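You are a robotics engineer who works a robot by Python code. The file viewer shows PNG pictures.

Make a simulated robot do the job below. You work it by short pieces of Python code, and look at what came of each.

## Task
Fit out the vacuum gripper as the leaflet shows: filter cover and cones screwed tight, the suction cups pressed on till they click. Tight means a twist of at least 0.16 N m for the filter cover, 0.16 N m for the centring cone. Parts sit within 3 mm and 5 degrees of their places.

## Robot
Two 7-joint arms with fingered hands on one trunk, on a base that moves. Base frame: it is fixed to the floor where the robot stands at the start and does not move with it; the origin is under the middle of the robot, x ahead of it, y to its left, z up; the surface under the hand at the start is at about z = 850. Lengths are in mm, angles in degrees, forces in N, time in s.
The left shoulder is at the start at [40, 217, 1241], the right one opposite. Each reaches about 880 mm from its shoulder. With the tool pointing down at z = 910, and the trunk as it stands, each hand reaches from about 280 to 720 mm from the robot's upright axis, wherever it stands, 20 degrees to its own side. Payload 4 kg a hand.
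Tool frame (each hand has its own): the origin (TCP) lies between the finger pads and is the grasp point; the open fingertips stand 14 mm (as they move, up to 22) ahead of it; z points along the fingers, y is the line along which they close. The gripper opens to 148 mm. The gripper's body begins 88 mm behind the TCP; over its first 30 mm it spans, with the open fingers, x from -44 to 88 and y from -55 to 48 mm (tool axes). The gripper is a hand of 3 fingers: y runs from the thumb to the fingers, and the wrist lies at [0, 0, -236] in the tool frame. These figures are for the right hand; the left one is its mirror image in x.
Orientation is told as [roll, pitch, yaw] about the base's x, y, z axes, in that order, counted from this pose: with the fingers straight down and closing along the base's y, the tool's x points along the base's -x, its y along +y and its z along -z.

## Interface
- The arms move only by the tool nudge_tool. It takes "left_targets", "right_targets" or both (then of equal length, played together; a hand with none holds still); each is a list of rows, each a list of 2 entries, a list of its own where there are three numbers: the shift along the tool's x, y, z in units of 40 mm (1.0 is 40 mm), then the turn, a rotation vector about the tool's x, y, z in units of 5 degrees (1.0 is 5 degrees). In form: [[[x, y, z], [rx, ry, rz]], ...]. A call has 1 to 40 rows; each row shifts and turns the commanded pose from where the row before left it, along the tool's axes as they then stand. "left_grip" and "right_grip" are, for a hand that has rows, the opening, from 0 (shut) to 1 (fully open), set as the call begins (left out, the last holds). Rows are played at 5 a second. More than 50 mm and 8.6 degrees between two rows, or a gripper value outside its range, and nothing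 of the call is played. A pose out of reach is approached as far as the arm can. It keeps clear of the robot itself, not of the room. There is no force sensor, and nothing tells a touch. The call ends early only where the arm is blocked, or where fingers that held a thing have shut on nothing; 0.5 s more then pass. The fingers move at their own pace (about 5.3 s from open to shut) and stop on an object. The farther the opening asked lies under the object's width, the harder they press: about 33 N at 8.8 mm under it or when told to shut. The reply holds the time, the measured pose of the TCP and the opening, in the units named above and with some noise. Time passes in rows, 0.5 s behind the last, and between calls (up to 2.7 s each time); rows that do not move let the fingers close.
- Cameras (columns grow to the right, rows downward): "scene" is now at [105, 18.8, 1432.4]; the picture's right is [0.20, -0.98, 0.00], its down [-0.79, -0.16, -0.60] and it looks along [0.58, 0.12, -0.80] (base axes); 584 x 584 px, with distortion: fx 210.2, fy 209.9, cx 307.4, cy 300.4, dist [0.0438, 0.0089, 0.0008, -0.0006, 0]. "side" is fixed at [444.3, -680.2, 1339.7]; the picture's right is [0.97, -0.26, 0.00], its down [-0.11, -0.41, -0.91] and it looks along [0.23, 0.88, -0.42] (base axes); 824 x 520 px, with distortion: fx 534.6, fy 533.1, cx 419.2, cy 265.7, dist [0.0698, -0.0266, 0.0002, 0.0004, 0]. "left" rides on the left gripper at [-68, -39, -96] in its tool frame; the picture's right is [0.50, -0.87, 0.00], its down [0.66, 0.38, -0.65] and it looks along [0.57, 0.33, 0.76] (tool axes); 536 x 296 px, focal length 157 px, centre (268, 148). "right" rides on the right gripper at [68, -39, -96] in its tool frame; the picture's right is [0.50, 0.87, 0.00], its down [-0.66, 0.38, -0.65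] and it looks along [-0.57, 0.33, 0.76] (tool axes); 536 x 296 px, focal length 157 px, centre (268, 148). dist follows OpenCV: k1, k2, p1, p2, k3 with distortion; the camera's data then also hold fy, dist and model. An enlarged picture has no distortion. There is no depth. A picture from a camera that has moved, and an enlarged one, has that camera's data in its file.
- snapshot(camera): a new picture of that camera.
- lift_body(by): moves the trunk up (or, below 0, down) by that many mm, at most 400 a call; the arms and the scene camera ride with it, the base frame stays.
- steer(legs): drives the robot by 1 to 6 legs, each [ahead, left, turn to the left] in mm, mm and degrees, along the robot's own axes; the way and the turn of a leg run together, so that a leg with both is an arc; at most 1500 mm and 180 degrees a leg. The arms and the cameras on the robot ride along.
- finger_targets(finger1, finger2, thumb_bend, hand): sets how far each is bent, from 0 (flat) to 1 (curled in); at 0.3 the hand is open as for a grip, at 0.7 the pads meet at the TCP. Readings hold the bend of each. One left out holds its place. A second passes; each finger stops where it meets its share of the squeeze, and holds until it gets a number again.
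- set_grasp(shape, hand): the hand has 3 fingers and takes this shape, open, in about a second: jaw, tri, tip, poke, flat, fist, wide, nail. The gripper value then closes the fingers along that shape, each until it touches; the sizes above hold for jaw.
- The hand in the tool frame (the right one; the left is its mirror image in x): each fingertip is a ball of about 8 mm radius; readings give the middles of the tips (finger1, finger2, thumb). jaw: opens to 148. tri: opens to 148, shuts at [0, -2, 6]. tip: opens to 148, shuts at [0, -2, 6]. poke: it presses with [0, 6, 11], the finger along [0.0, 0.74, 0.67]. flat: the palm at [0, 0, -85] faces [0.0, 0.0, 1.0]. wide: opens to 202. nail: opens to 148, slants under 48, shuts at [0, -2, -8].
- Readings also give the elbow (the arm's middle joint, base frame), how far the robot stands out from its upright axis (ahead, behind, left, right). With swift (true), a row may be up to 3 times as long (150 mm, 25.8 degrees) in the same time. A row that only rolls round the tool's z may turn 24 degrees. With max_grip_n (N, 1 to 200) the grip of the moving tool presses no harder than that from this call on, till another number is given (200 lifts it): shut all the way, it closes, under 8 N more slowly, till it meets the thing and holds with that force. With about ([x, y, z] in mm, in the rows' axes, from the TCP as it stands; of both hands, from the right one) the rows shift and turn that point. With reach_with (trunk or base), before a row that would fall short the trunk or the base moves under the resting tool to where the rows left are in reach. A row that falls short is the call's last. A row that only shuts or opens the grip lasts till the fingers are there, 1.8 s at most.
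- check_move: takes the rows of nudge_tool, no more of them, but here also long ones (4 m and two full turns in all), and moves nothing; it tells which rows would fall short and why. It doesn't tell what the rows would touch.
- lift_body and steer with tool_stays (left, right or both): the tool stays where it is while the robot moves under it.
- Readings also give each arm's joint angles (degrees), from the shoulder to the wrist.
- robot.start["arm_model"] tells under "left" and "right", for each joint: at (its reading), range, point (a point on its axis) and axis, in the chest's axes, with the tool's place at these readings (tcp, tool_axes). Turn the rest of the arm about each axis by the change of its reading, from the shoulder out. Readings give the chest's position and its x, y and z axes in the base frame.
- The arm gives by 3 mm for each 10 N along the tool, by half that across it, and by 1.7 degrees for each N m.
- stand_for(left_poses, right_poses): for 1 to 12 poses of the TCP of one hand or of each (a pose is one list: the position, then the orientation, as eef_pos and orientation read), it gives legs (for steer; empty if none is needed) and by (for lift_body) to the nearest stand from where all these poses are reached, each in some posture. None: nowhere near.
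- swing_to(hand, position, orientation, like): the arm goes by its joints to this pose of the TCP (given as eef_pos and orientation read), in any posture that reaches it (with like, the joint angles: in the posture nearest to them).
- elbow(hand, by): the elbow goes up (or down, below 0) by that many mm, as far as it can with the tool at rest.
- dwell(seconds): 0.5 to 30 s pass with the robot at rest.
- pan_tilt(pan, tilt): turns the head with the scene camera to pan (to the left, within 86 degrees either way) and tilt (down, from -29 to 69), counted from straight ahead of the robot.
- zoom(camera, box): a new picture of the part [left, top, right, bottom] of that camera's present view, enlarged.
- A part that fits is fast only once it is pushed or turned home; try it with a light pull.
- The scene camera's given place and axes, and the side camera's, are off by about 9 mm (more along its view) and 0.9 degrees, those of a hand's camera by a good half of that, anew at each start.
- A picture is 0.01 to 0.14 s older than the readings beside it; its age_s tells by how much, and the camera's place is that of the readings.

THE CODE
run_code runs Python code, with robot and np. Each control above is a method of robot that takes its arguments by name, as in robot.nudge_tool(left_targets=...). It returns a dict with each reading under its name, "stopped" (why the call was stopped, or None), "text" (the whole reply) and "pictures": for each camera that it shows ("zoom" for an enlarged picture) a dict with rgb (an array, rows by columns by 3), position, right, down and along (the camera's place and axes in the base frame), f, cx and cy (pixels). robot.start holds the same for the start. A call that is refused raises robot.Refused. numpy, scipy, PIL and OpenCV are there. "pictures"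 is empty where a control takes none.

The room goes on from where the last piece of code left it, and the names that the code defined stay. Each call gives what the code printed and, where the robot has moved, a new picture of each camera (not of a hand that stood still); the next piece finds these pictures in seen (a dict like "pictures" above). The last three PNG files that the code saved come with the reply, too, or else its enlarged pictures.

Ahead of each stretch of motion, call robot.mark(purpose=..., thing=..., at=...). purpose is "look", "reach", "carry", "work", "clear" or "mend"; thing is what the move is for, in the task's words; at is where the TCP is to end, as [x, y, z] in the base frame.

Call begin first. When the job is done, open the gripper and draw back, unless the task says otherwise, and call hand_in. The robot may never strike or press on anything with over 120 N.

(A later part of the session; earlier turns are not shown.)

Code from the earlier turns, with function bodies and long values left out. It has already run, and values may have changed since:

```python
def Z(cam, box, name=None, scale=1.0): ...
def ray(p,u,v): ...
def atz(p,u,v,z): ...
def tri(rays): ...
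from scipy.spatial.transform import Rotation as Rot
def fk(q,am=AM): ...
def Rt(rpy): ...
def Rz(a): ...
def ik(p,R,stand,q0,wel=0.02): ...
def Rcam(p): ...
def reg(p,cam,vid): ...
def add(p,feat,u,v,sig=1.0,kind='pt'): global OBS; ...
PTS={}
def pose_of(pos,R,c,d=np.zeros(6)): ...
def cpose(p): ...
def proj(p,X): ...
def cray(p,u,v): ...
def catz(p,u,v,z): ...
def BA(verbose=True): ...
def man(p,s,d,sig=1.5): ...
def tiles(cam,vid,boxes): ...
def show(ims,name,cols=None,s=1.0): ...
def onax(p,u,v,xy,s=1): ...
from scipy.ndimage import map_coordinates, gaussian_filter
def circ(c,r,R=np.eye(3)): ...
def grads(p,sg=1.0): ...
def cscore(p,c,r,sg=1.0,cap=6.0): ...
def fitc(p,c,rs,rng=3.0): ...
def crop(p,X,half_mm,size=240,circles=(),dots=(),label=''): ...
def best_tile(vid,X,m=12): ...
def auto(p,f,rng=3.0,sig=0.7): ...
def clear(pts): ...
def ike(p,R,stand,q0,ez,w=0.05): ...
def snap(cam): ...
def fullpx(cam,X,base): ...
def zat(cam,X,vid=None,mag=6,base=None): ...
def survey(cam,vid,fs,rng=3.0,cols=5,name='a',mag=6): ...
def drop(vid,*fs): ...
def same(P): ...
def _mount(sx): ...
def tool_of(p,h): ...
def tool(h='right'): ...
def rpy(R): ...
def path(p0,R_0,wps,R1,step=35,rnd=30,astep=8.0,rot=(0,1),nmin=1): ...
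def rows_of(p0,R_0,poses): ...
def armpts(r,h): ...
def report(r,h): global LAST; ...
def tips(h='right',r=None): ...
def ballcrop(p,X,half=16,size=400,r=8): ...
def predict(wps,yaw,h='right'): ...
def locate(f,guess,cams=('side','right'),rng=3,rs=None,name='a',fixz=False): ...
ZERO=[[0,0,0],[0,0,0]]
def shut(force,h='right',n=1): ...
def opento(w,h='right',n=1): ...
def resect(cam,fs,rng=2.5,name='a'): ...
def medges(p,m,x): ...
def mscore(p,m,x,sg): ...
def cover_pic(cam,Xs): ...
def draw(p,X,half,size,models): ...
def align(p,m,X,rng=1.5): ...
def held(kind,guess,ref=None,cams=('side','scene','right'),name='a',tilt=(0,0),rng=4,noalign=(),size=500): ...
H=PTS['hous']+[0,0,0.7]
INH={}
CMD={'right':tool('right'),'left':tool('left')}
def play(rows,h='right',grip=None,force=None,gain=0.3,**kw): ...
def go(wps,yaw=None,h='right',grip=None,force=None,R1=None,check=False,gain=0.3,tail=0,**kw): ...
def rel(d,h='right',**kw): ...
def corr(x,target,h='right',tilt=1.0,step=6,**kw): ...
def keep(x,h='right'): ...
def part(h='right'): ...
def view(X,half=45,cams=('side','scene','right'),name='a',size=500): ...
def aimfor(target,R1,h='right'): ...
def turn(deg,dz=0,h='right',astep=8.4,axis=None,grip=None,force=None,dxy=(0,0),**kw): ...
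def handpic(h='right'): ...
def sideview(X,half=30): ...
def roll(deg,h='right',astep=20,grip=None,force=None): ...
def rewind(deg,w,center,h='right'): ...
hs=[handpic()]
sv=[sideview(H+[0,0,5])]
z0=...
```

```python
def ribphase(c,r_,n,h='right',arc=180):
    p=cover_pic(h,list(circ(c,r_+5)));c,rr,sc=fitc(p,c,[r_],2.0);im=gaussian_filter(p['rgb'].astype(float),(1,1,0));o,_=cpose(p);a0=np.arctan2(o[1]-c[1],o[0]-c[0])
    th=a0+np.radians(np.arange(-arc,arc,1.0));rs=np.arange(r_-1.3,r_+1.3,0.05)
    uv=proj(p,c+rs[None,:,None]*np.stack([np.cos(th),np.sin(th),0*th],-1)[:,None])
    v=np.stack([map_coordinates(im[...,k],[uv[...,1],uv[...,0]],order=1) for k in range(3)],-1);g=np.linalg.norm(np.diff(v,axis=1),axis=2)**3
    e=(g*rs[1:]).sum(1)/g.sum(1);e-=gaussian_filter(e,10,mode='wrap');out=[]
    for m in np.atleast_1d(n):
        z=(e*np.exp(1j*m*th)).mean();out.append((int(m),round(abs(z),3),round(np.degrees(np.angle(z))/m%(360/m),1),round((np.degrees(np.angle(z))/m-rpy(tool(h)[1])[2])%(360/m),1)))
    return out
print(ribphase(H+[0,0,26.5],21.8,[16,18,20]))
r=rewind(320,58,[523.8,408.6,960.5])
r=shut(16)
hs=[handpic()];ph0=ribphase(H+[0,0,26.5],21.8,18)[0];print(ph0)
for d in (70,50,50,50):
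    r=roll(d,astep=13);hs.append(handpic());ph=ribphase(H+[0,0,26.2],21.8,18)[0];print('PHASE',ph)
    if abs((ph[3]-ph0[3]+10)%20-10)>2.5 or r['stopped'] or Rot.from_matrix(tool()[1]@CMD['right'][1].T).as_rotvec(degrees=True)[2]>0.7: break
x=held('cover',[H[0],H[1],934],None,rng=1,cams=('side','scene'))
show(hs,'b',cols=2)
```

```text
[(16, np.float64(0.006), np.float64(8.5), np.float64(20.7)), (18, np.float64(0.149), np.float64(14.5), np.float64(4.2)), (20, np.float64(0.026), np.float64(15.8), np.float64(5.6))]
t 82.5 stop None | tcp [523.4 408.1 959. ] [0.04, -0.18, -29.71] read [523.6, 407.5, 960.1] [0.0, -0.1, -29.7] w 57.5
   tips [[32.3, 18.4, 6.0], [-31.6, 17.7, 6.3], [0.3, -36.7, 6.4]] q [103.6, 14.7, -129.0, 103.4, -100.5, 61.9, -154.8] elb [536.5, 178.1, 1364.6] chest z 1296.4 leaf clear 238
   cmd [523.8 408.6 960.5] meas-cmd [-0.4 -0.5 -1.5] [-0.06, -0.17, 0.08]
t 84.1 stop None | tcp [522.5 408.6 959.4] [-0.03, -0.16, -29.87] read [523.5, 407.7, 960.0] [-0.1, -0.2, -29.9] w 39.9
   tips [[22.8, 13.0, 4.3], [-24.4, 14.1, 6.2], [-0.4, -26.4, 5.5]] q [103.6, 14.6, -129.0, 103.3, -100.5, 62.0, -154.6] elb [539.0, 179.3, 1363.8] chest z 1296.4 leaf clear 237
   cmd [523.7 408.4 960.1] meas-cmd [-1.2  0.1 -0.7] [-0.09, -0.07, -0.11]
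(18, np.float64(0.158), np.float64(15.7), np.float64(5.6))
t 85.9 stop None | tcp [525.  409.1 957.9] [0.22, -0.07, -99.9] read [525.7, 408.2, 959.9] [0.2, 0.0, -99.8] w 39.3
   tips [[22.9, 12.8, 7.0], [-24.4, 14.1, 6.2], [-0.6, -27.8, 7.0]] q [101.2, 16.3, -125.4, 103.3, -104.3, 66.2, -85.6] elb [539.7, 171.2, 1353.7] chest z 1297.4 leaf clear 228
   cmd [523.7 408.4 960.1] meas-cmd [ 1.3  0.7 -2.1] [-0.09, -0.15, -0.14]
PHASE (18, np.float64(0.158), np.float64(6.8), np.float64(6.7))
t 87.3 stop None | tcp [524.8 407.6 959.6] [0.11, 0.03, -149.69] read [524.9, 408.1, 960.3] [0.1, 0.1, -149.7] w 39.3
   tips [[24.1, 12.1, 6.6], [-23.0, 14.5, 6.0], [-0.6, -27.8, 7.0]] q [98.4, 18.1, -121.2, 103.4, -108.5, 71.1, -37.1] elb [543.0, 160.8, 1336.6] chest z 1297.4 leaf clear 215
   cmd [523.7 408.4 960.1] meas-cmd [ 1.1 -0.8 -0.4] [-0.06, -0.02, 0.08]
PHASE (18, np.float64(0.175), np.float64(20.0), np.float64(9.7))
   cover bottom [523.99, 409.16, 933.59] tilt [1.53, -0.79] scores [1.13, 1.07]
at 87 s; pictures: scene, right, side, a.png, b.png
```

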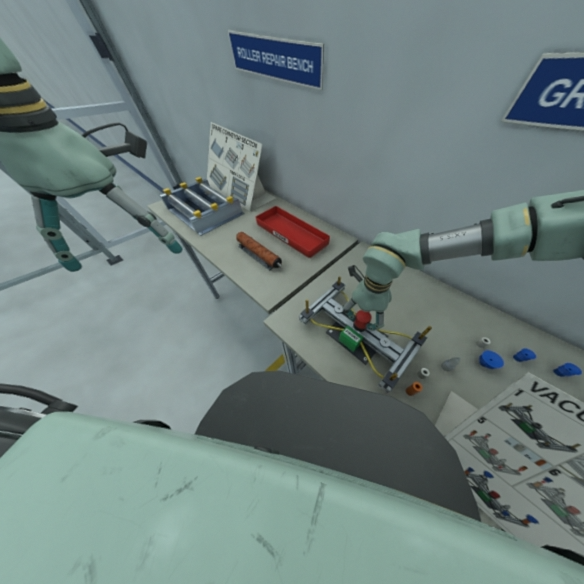

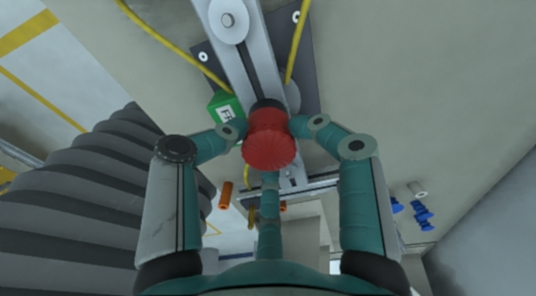

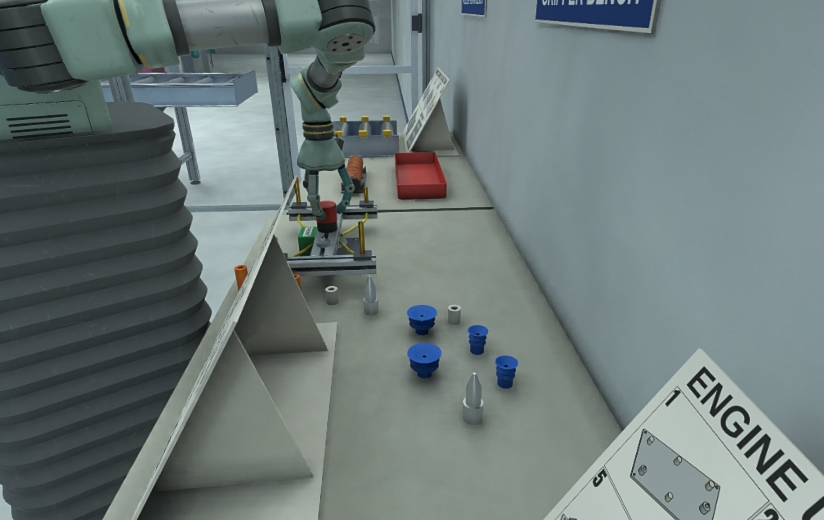

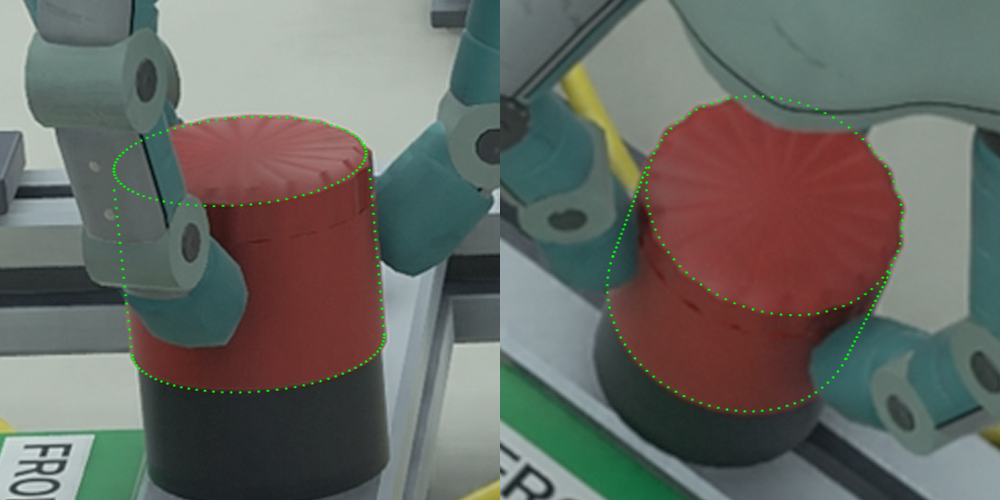

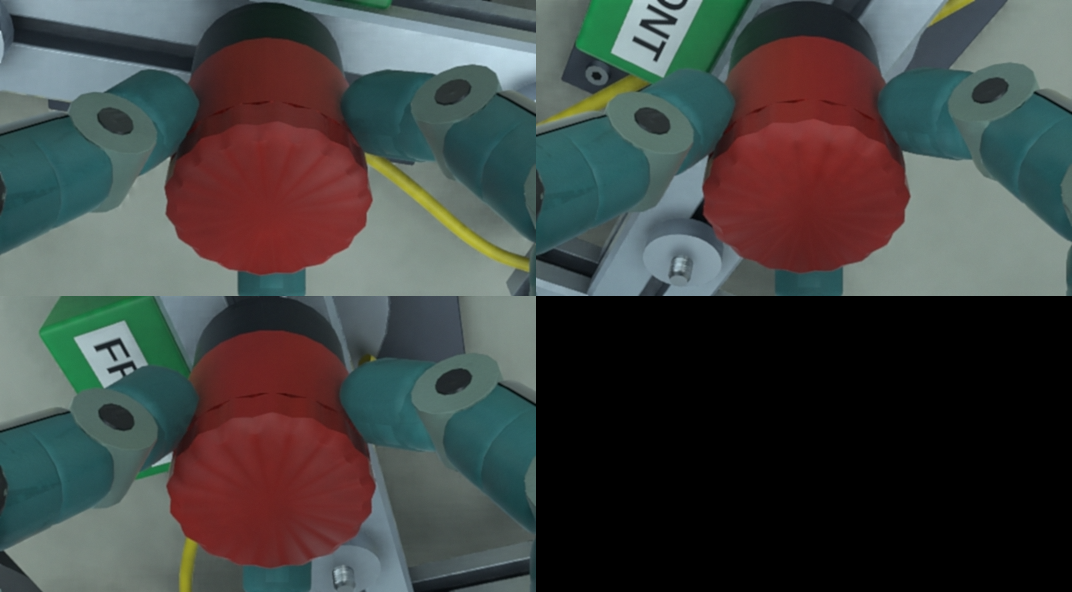

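```python
hs=[handpic()]
r=roll(14,astep=7);hs.append(handpic());print('PHASE',ribphase(H+[0,0,26.2],21.8,18)[0])
show(hs,'b',cols=2)
```

```text
t 88.2 stop None | tcp [523.9 408.4 956.9] [0.28, 0.07, -163.07] read [524.8, 408.2, 960.5] [0.3, 0.1, -163.0] w 39.1
   tips [[24.1, 12.1, 6.6], [-23.0, 14.5, 6.0], [-0.6, -27.8, 7.0]] q [97.6, 18.4, -120.0, 103.3, -109.5, 72.7, -24.3] elb [546.3, 159.2, 1328.5] chest z 1297.3 leaf clear 212
   cmd [523.7 408.4 960.1] meas-cmd [ 0.2 -0.  -3.1] [-0.24, -0.1, 0.7]
PHASE (18, np.float64(0.172), np.float64(7.9), np.float64(11.0))
at 88 s; pictures: scene, right, side, b.png
```

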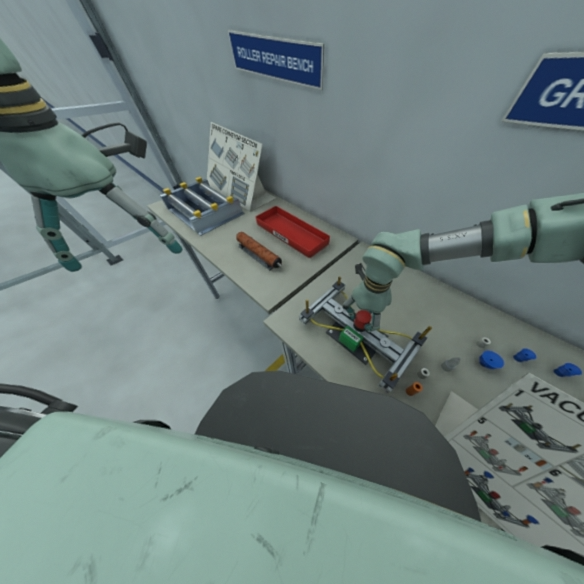

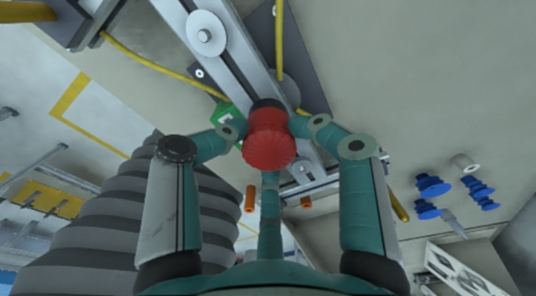

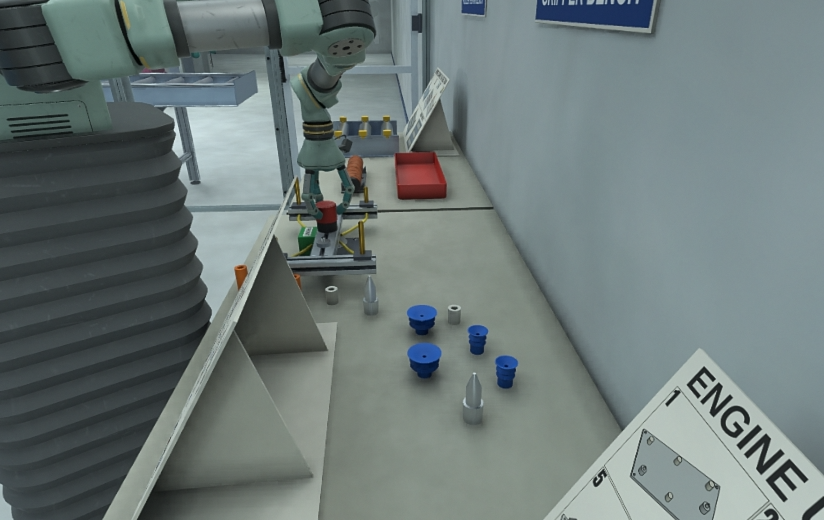

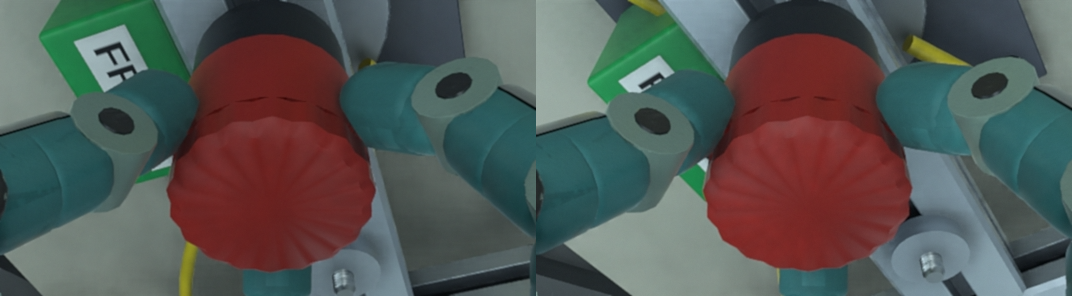

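```python
hs=[handpic()]
r=roll(10,astep=5);hs.append(handpic());print('PHASE',ribphase(H+[0,0,26.2],21.8,18)[0])
show(hs,'b',cols=2)
```

```text
t 89.2 stop None | tcp [523.9 409.6 958.7] [0.32, 0.14, -172.65] read [523.2, 407.8, 960.5] [0.2, 0.1, -172.5] w 39.0
   tips [[25.2, 11.0, 6.4], [-21.1, 15.9, 5.2], [-0.3, -27.2, 6.0]] q [96.9, 18.7, -119.0, 103.2, -110.4, 73.9, -15.1] elb [542.8, 158.9, 1328.0] chest z 1297.4 leaf clear 209
   cmd [523.7 408.4 960.1] meas-cmd [ 0.2  1.2 -1.4] [-0.28, -0.13, 1.12]
PHASE (18, np.float64(0.168), np.float64(3.3), np.float64(16.0))
at 89 s; pictures: scene, right, side, b.png
```

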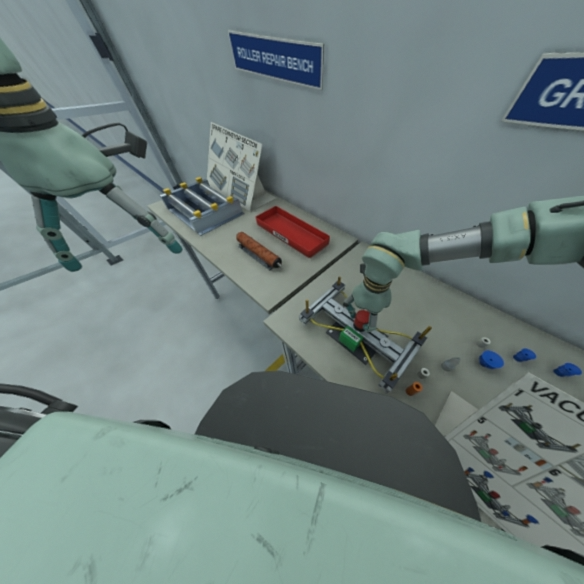

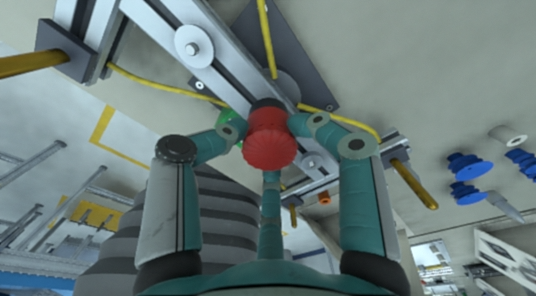

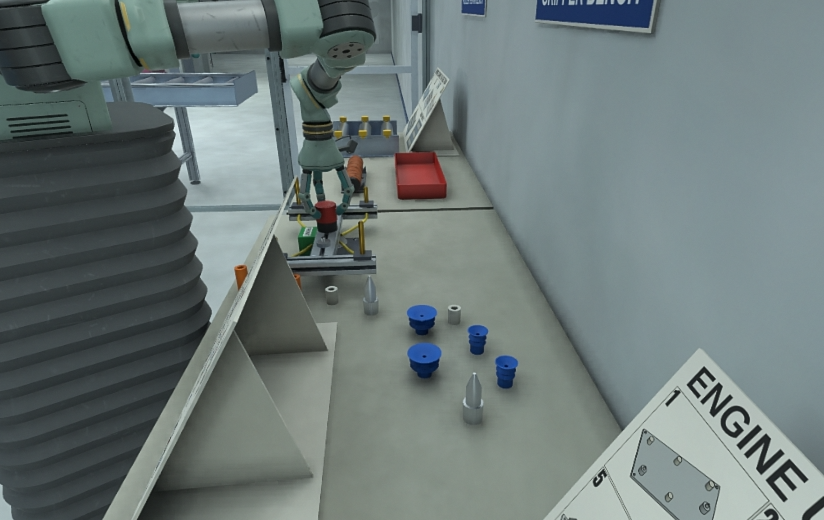

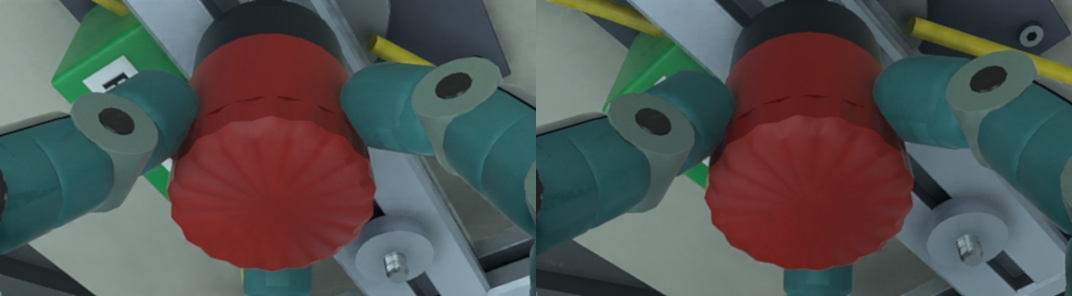

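```python
robot.mark(purpose="clear",thing="filter cover",at=[524,408,1040])
r=opento(56);print(ribphase(H+[0,0,26.2],21.8,18)[0])
c=PTS['c1'];print(c)
robot.mark(purpose="reach",thing="centring cone",at=[c[0],c[1],876])
w=[[523.7,408.4,1045],[c[0]+5,c[1],1045],[c[0],c[1],945]];predict(w+[[c[0],c[1],876]],195)
r=go(w,195,step=40,rnd=45,tail=15)
x=held('cone',c-[0,0,72],None,rng=1,cams=('side','scene'));predict([[c[0],c[1],876]],195)
```

```text
t 90.6 stop None | tcp [524.4 408.7 959.5] [0.25, 0.01, -173.51] read [523.7, 407.9, 960.2] [0.4, 0.0, -173.6] w 55.8
   tips [[31.2, 18.1, 6.4], [-31.4, 18.6, 6.2], [0.1, -35.9, 6.5]] q [96.9, 18.7, -118.9, 103.1, -110.3, 74.1, -14.5] elb [542.8, 158.9, 1328.0] chest z 1297.2 leaf clear 209
   cmd [523.7 408.4 960.1] meas-cmd [ 0.7  0.2 -0.6] [-0.23, 0.01, 0.25]
(18, np.float64(0.156), np.float64(3.6), np.float64(17.1))
[569.8 143.5 921.2]
q [  92.9   54.1 -132.4  108.4 -119.2   60.4  -43. ] err 0.0 elbow [ 497.6  -59.7 1289.3] min clear 100 [149.1 135.1 122.7 112.3 104.6 100.2 103.9]
t 94.2 stop None | tcp [568.8 141.9 945.7] [0.09, -0.04, -165.18] read [571.2, 140.8, 947.8] [0.2, 0.0, -165.2] w 55.4
   tips [[31.2, 18.1, 6.4], [-31.2, 18.1, 5.8], [0.1, -35.9, 6.5]] q [98.0, 60.5, -123.3, 115.3, -119.7, 76.1, -50.6] elb [475.9, -91.9, 1309.2] chest z 1296.8 leaf clear 125
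   cmd [569.8 143.5 945. ] meas-cmd [-1.  -1.6  0.7] [-0.1, 0.02, -0.18]
   cone bottom [569.79, 143.86, 849.17] tilt [0.18, -0.03] scores [0.85, 0.66] 
q [  87.1   56.2 -123.3  108.4 -122.9   66.9  -46.3] err 0.0 elbow [ 490.   -73.  1269.2] min clear 99 [135.6 124.4 114.9 107.1 101.7  99.1 103.9]
at 94 s; pictures: scene, right, side, a.png
```

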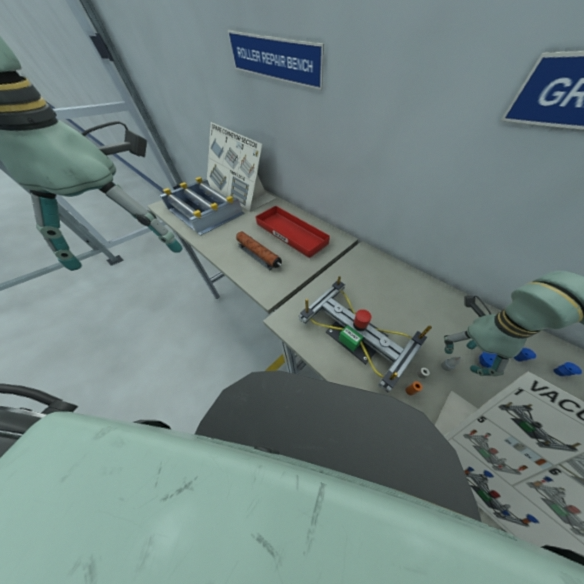

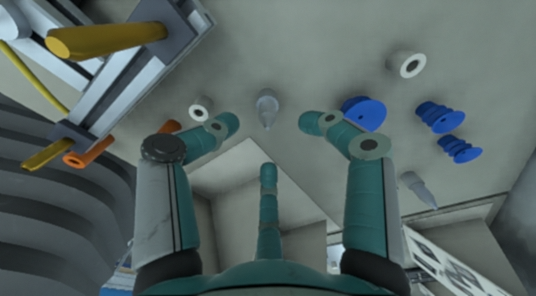

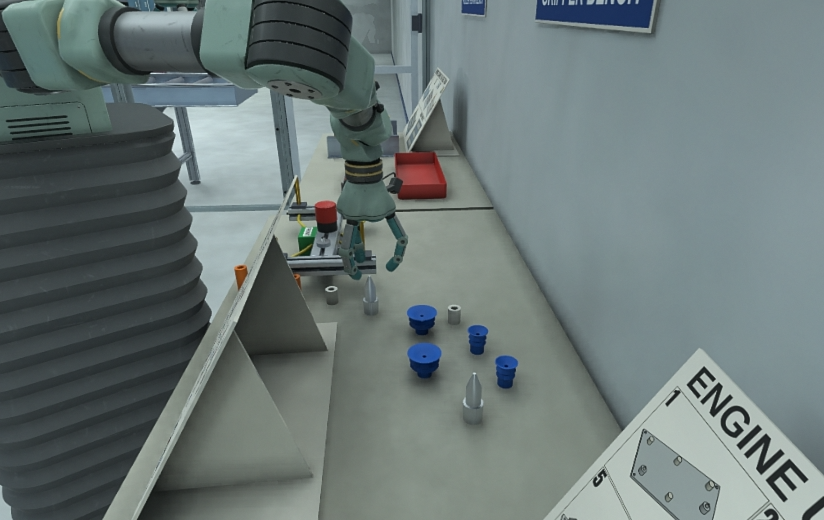

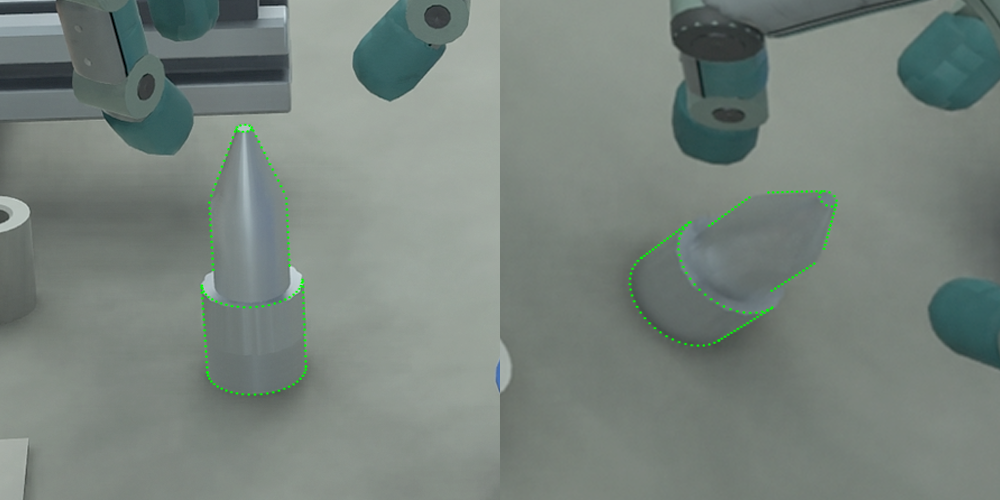

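```python
r=go([[569.8,143.7,876]],195,step=14,grip=44)
x=held('cone',c-[0,0,72],None,rng=1,cams=('side','scene'),name='b')
if np.linalg.norm((x[:3]-tool()[0])[:2])<3 and np.linalg.norm(x[:3]-c+[0,0,72])<1:
    r=shut(22)
    x=held('cone',c-[0,0,72],None,rng=2,cams=('side','scene'))
```

```text
t 96.0 stop None | tcp [569.4 143.2 876.5] [0.16, 0.05, -165.18] read [569.8, 142.3, 878.6] [0.2, 0.0, -165.2] w 44.5
   tips [[26.1, 14.4, 5.1], [-26.4, 15.3, 5.3], [0.8, -30.9, 6.0]] q [87.3, 57.3, -122.9, 109.4, -123.5, 67.7, -46.4] elb [481.7, -77.6, 1271.2] chest z 1296.8 leaf clear 97
   cmd [569.8 143.7 876. ] meas-cmd [-0.4 -0.5  0.5] [-0.14, -0.09, -0.18]
   cone bottom [569.71, 143.93, 849.09] tilt [0.28, 0.03] scores [0.97, 0.6] 
t 98.0 stop None | tcp [569.3 142.8 876. ] [0.16, 0.05, -165.17] read [569.7, 142.0, 878.1] [0.2, 0.0, -165.2] w 22.6
   tips [[15.5, 8.8, 5.1], [-17.5, 9.7, 5.2], [-0.8, -17.2, 5.3]] q [87.3, 57.3, -122.9, 109.4, -123.5, 67.6, -46.4] elb [483.3, -77.6, 1270.8] chest z 1296.8 leaf clear 97
   cmd [569.7 143.6 876.2] meas-cmd [-0.4 -0.7 -0.1] [-0.1, -0.06, -0.12]
   cone bottom [569.74, 141.56, 849.78] tilt [-0.38, 0.52] scores [1.07, 0.52]
at 98 s; pictures: scene, right, side, b.png, a.png
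```

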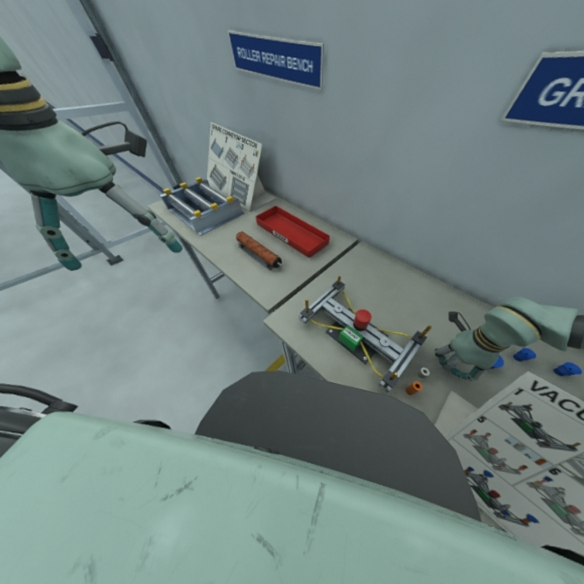

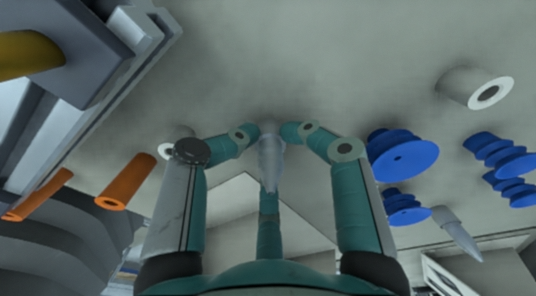

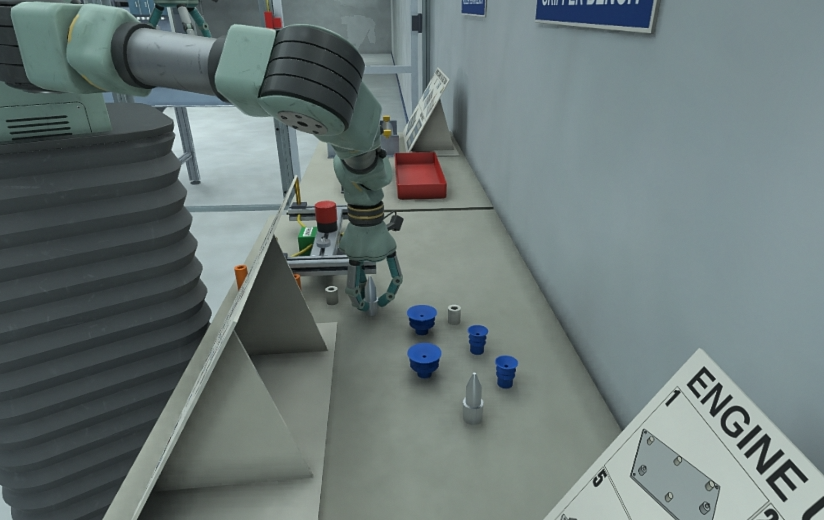

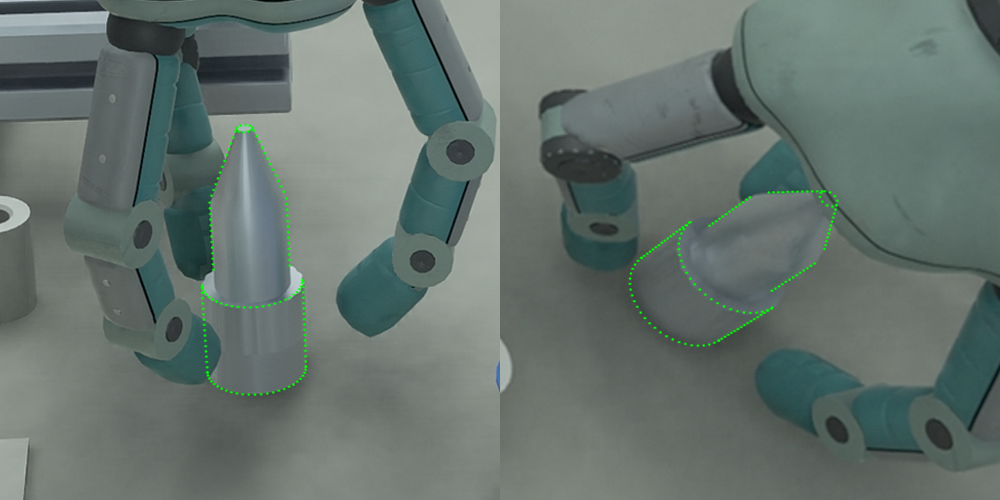

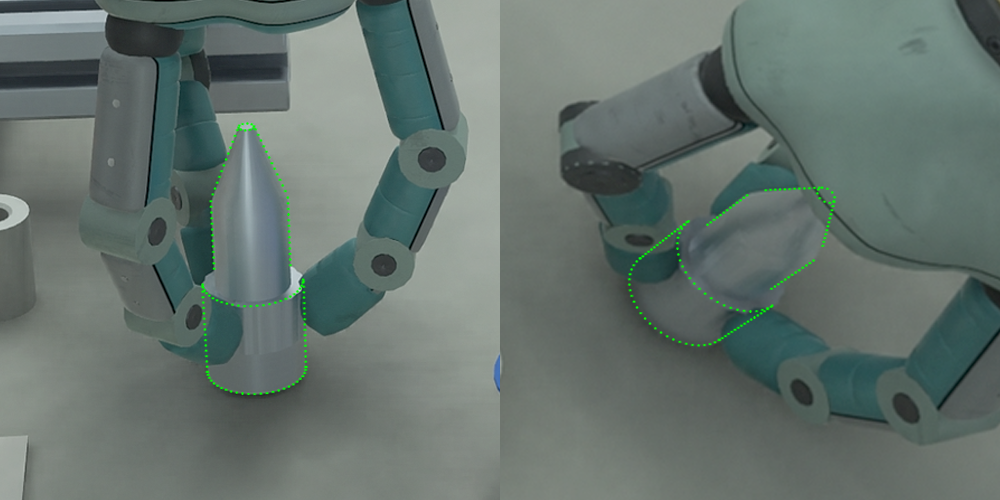

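```python
keep(x);PL=PTS['padL'];PR=PTS['padR'];print(PL,PR)
MP=dict(rings=[(0,14,'full'),(-6,14,'front')],sides=[(-6,14,0,14)],r=14)
robot.mark(purpose="carry",thing="centring cone",at=[PL[0],PL[1],950])
R1_=Rt([0,0,322]);t=aimfor(PL+[0,0,18],R1_);p0=CMD['right'][0]
r=go([[p0[0]+3,p0[1],1050],[560,300,1055],[t[0],t[1],1050],t],R1=R1_,step=40,rnd=40,tail=18,rot=(0.22,0.95))
g=part();x=held('cone',g[:3],(MP,PL),tilt=g[3:],rng=3,noalign=('side',))
```

```text
[540.3 491.8 919.4] [508.  325.1 919.4]
t 103.8 stop None | tcp [538.8 490.6 963.6] [-0.12, -0.03, -38.0] read [539.2, 491.2, 964.8] [-0.1, 0.0, -38.2] w 22.9
   tips [[14.9, 11.0, 5.3], [-17.5, 9.7, 5.2], [0.7, -16.4, 4.9]] q [96.0, 6.7, -117.6, 85.5, -102.4, 75.1, -157.5] elb [532.2, 232.6, 1322.3] chest z 1296.8 leaf clear 219
   cmd [538.7 490.6 963.8] meas-cmd [ 0.1 -0.  -0.2] [-0.11, 0.05, -0.0]
  ref scene [-0.49, 0.24] 0.71;  ref right [-0.78, -0.22] 0.89;
   cone bottom [540.56, 492.78, 937.77] tilt [-0.61, 0.14] scores [0.94, 0.76, 0.69] rel [0.29, 0.93, 18.37]
at 104 s; pictures: scene, right, side, a.png
```

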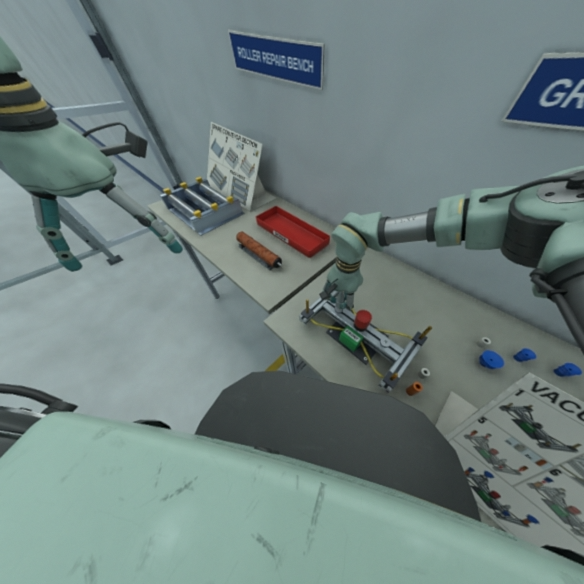

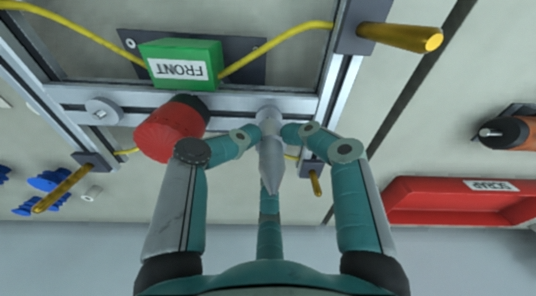

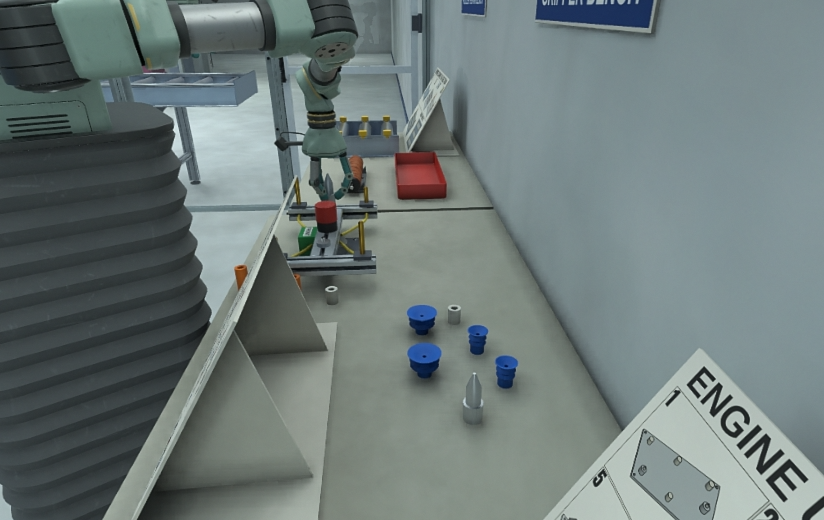

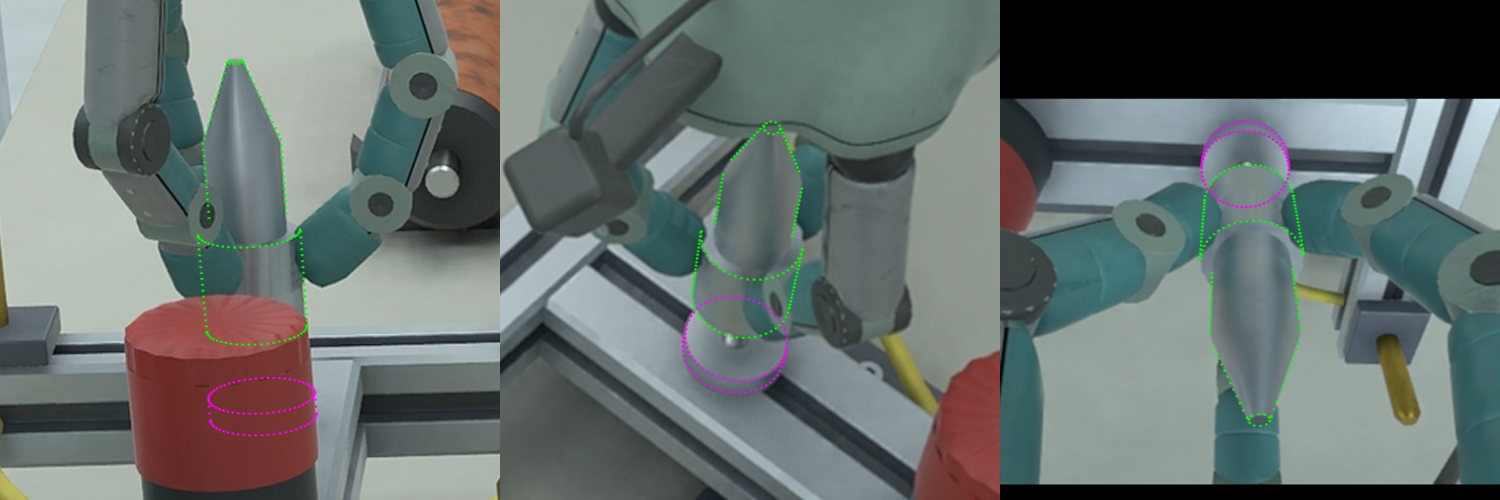

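```python
r=corr(x,PL+[0,0,10.5],tilt=0.7,step=4)
g=part();x=held('cone',g[:3],(MP,PL),tilt=g[3:],rng=2,noalign=('side',))
```

```text
t 104.5 stop None | tcp [539.9 490.3 954.9] [0.01, 0.03, -38.12] read [539.1, 489.0, 955.5] [-0.1, 0.0, -38.2] w 22.9
   tips [[14.9, 11.0, 5.3], [-16.7, 11.2, 4.6], [0.8, -14.4, 4.3]] q [95.1, 6.8, -118.0, 85.4, -103.0, 74.4, -157.0] elb [530.1, 233.0, 1316.3] chest z 1296.7 leaf clear 215
   cmd [538.4 489.5 955.8] meas-cmd [ 1.5  0.8 -1. ] [-0.36, 0.1, -0.12]
  ref scene [-0.42, 0.3] 0.70;  ref right [1.09, 0.89] 0.81;
   cone bottom [540.52, 491.3, 929.22] tilt [-0.78, 0.25] scores [0.94, 0.65, 0.74] rel [0.25, -0.54, 9.82]
at 104 s; pictures: scene, right, side, a.png
```

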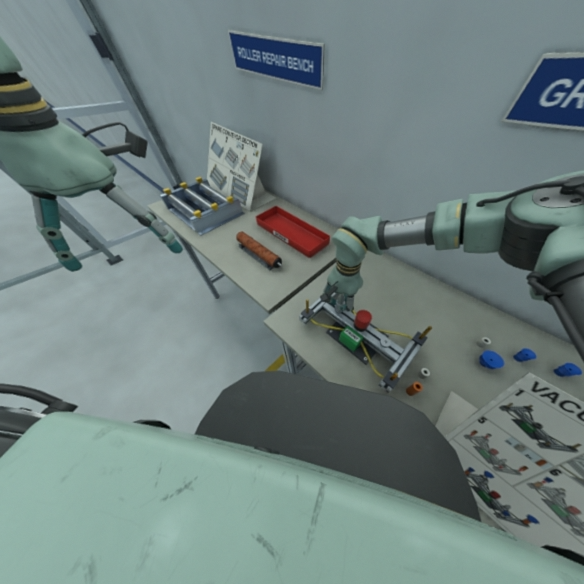

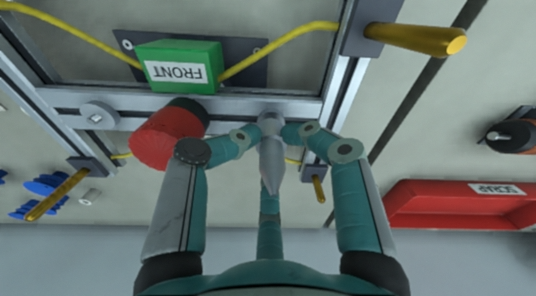

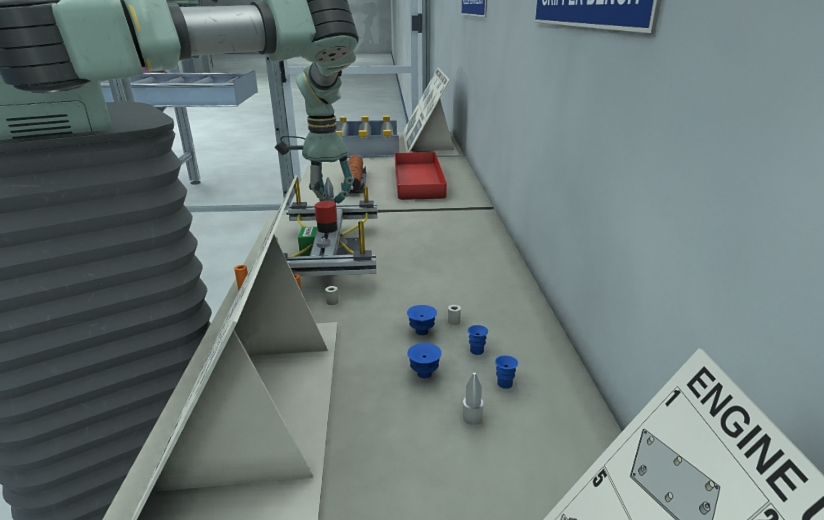

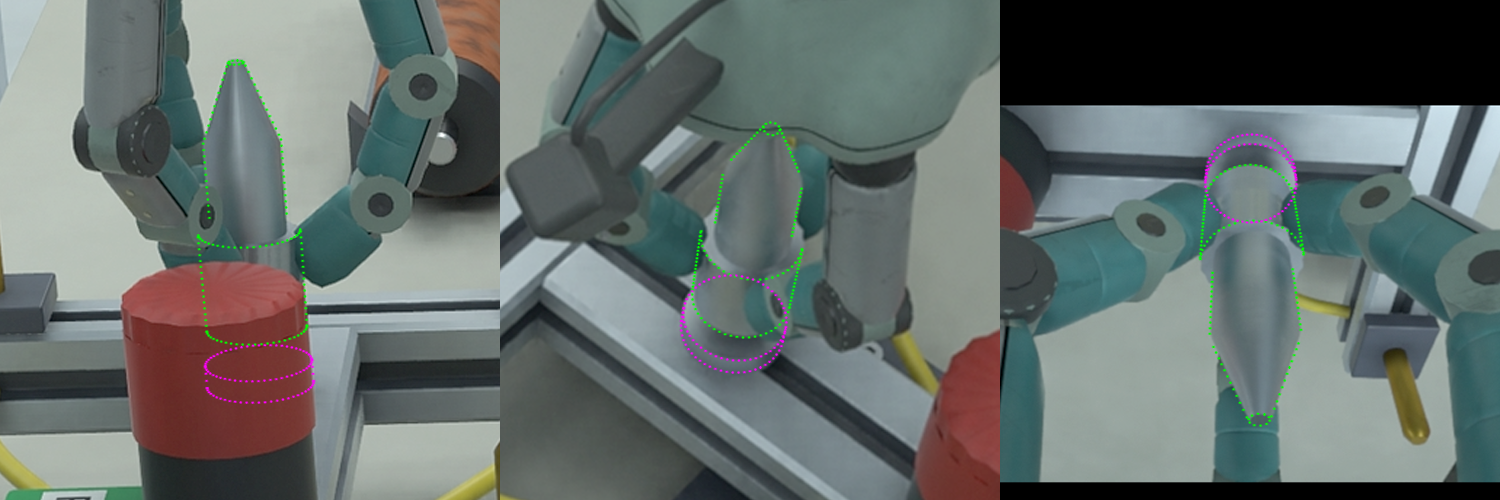

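```python
robot.mark(purpose="work",thing="centring cone",at=[PL[0],PL[1],946])
r=corr(x,PL+[0,0,2.5],tilt=0,step=3)
def conefit(P,z,name='a'): return held('cone',[P[0],P[1],z],(MP,P),rng=1,cams=('side','scene'),noalign=('side',),name=name)
x=conefit(PL,925)
```

```text
t 105.4 stop None | tcp [538.1 490.3 949.8] [0.19, -0.02, -38.11] read [538.2, 490.3, 951.3] [0.2, -0.1, -38.3] w 22.7
   tips [[14.9, 11.0, 5.3], [-16.7, 11.2, 4.6], [0.8, -14.4, 4.3]] q [94.5, 6.6, -118.2, 85.2, -103.4, 73.9, -156.6] elb [529.7, 234.4, 1314.1] chest z 1296.8 leaf clear 213
   cmd [538.2 490.  948.5] meas-cmd [-0.1  0.2  1.2] [-0.25, -0.05, -0.11]
  ref scene [-0.26, 0.05] 0.69;
   cone bottom [540.37, 492.14, 924.34] tilt [0.28, -0.2] scores [0.96, 0.71] rel [0.09, 0.3, 4.93]
at 105 s; pictures: scene, right, side, a.png
```

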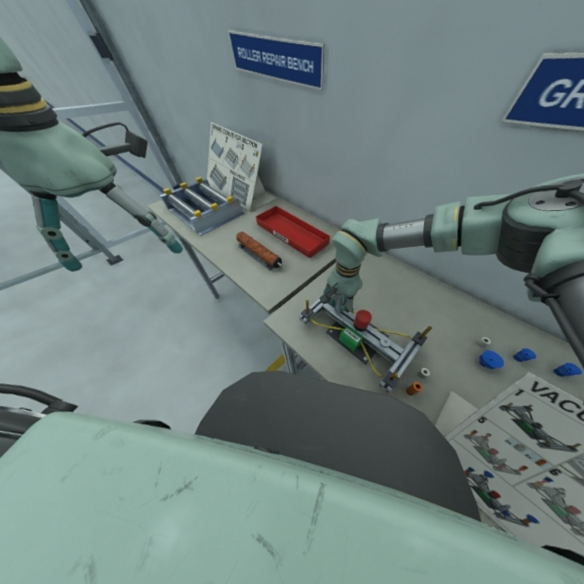

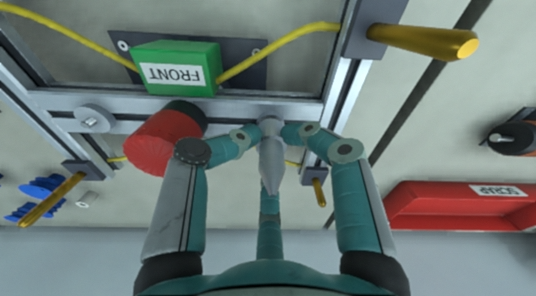

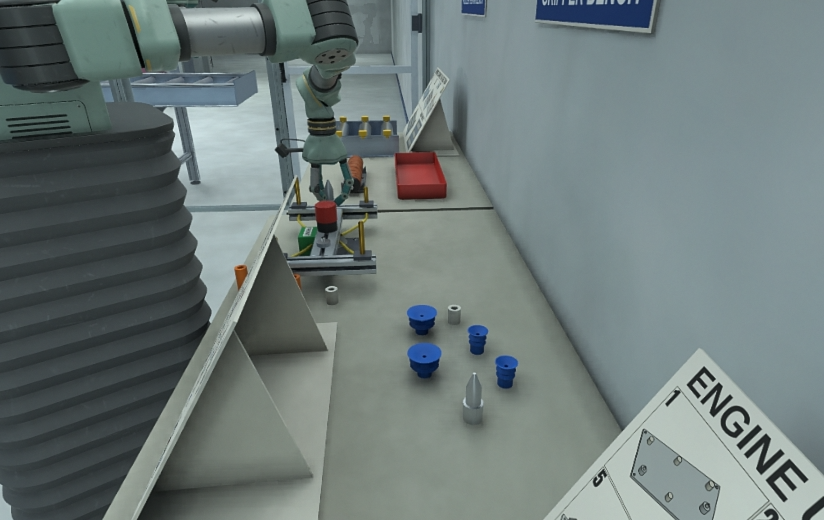

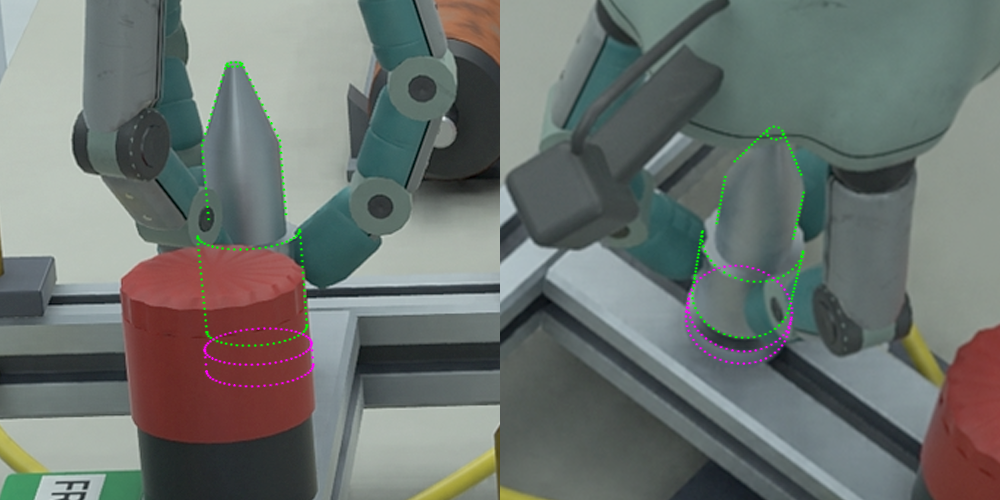

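```python
def rolla(deg,ab,h='right',astep=20):
    n=int(np.ceil(abs(deg)/astep));p0,R_0=CMD[h];ab=np.array(ab,float)
    r=play([[[0,0,0],[0,0,deg/n/5]]]*n,h,gain=0,about=ab.tolist())
    if not r['stopped']: CMD[h]=(p0+R_0@ab-CMD[h][1]@ab,CMD[h][1]);print('   true cmd',CMD[h][0])
    return r
print(INH['right'])
ab=INH['right'][0]*[1,1,0]+[0,0,6]
try:
    r=rolla(160,ab)
except robot.Refused as e:
    print(e);r=turn(160)
x=conefit(PL,924)
```

```text
(array([-0.6,  2.6, 26.6]), array([ 0.,  0., -1.]))
t 107.5 stop None | tcp [541.6 495.2 950.1] [-0.34, 0.32, 162.03] read [543.7, 494.1, 950.9] [-0.3, 0.3, 162.0] w 22.6
   tips [[16.0, 10.9, 4.9], [-16.3, 12.0, 4.8], [0.8, -14.4, 4.3]] q [87.0, 9.1, -106.1, 84.0, -117.3, 86.7, -1.4] elb [530.6, 221.6, 1268.1] chest z 1296.8 leaf clear 178
   cmd [538.2 490.  948.5] meas-cmd [3.5 5.2 1.6] [-0.17, -0.33, 0.03]
   true cmd [541.6 493.9 948.5]
  ref scene [-0.51, 0.32] 0.28;
   cone bottom [540.74, 492.01, 923.69] tilt [0.25, -0.65] scores [1.0, 0.45] rel [0.46, 0.17, 4.29]
at 108 s; pictures: scene, right, side, a.png
```

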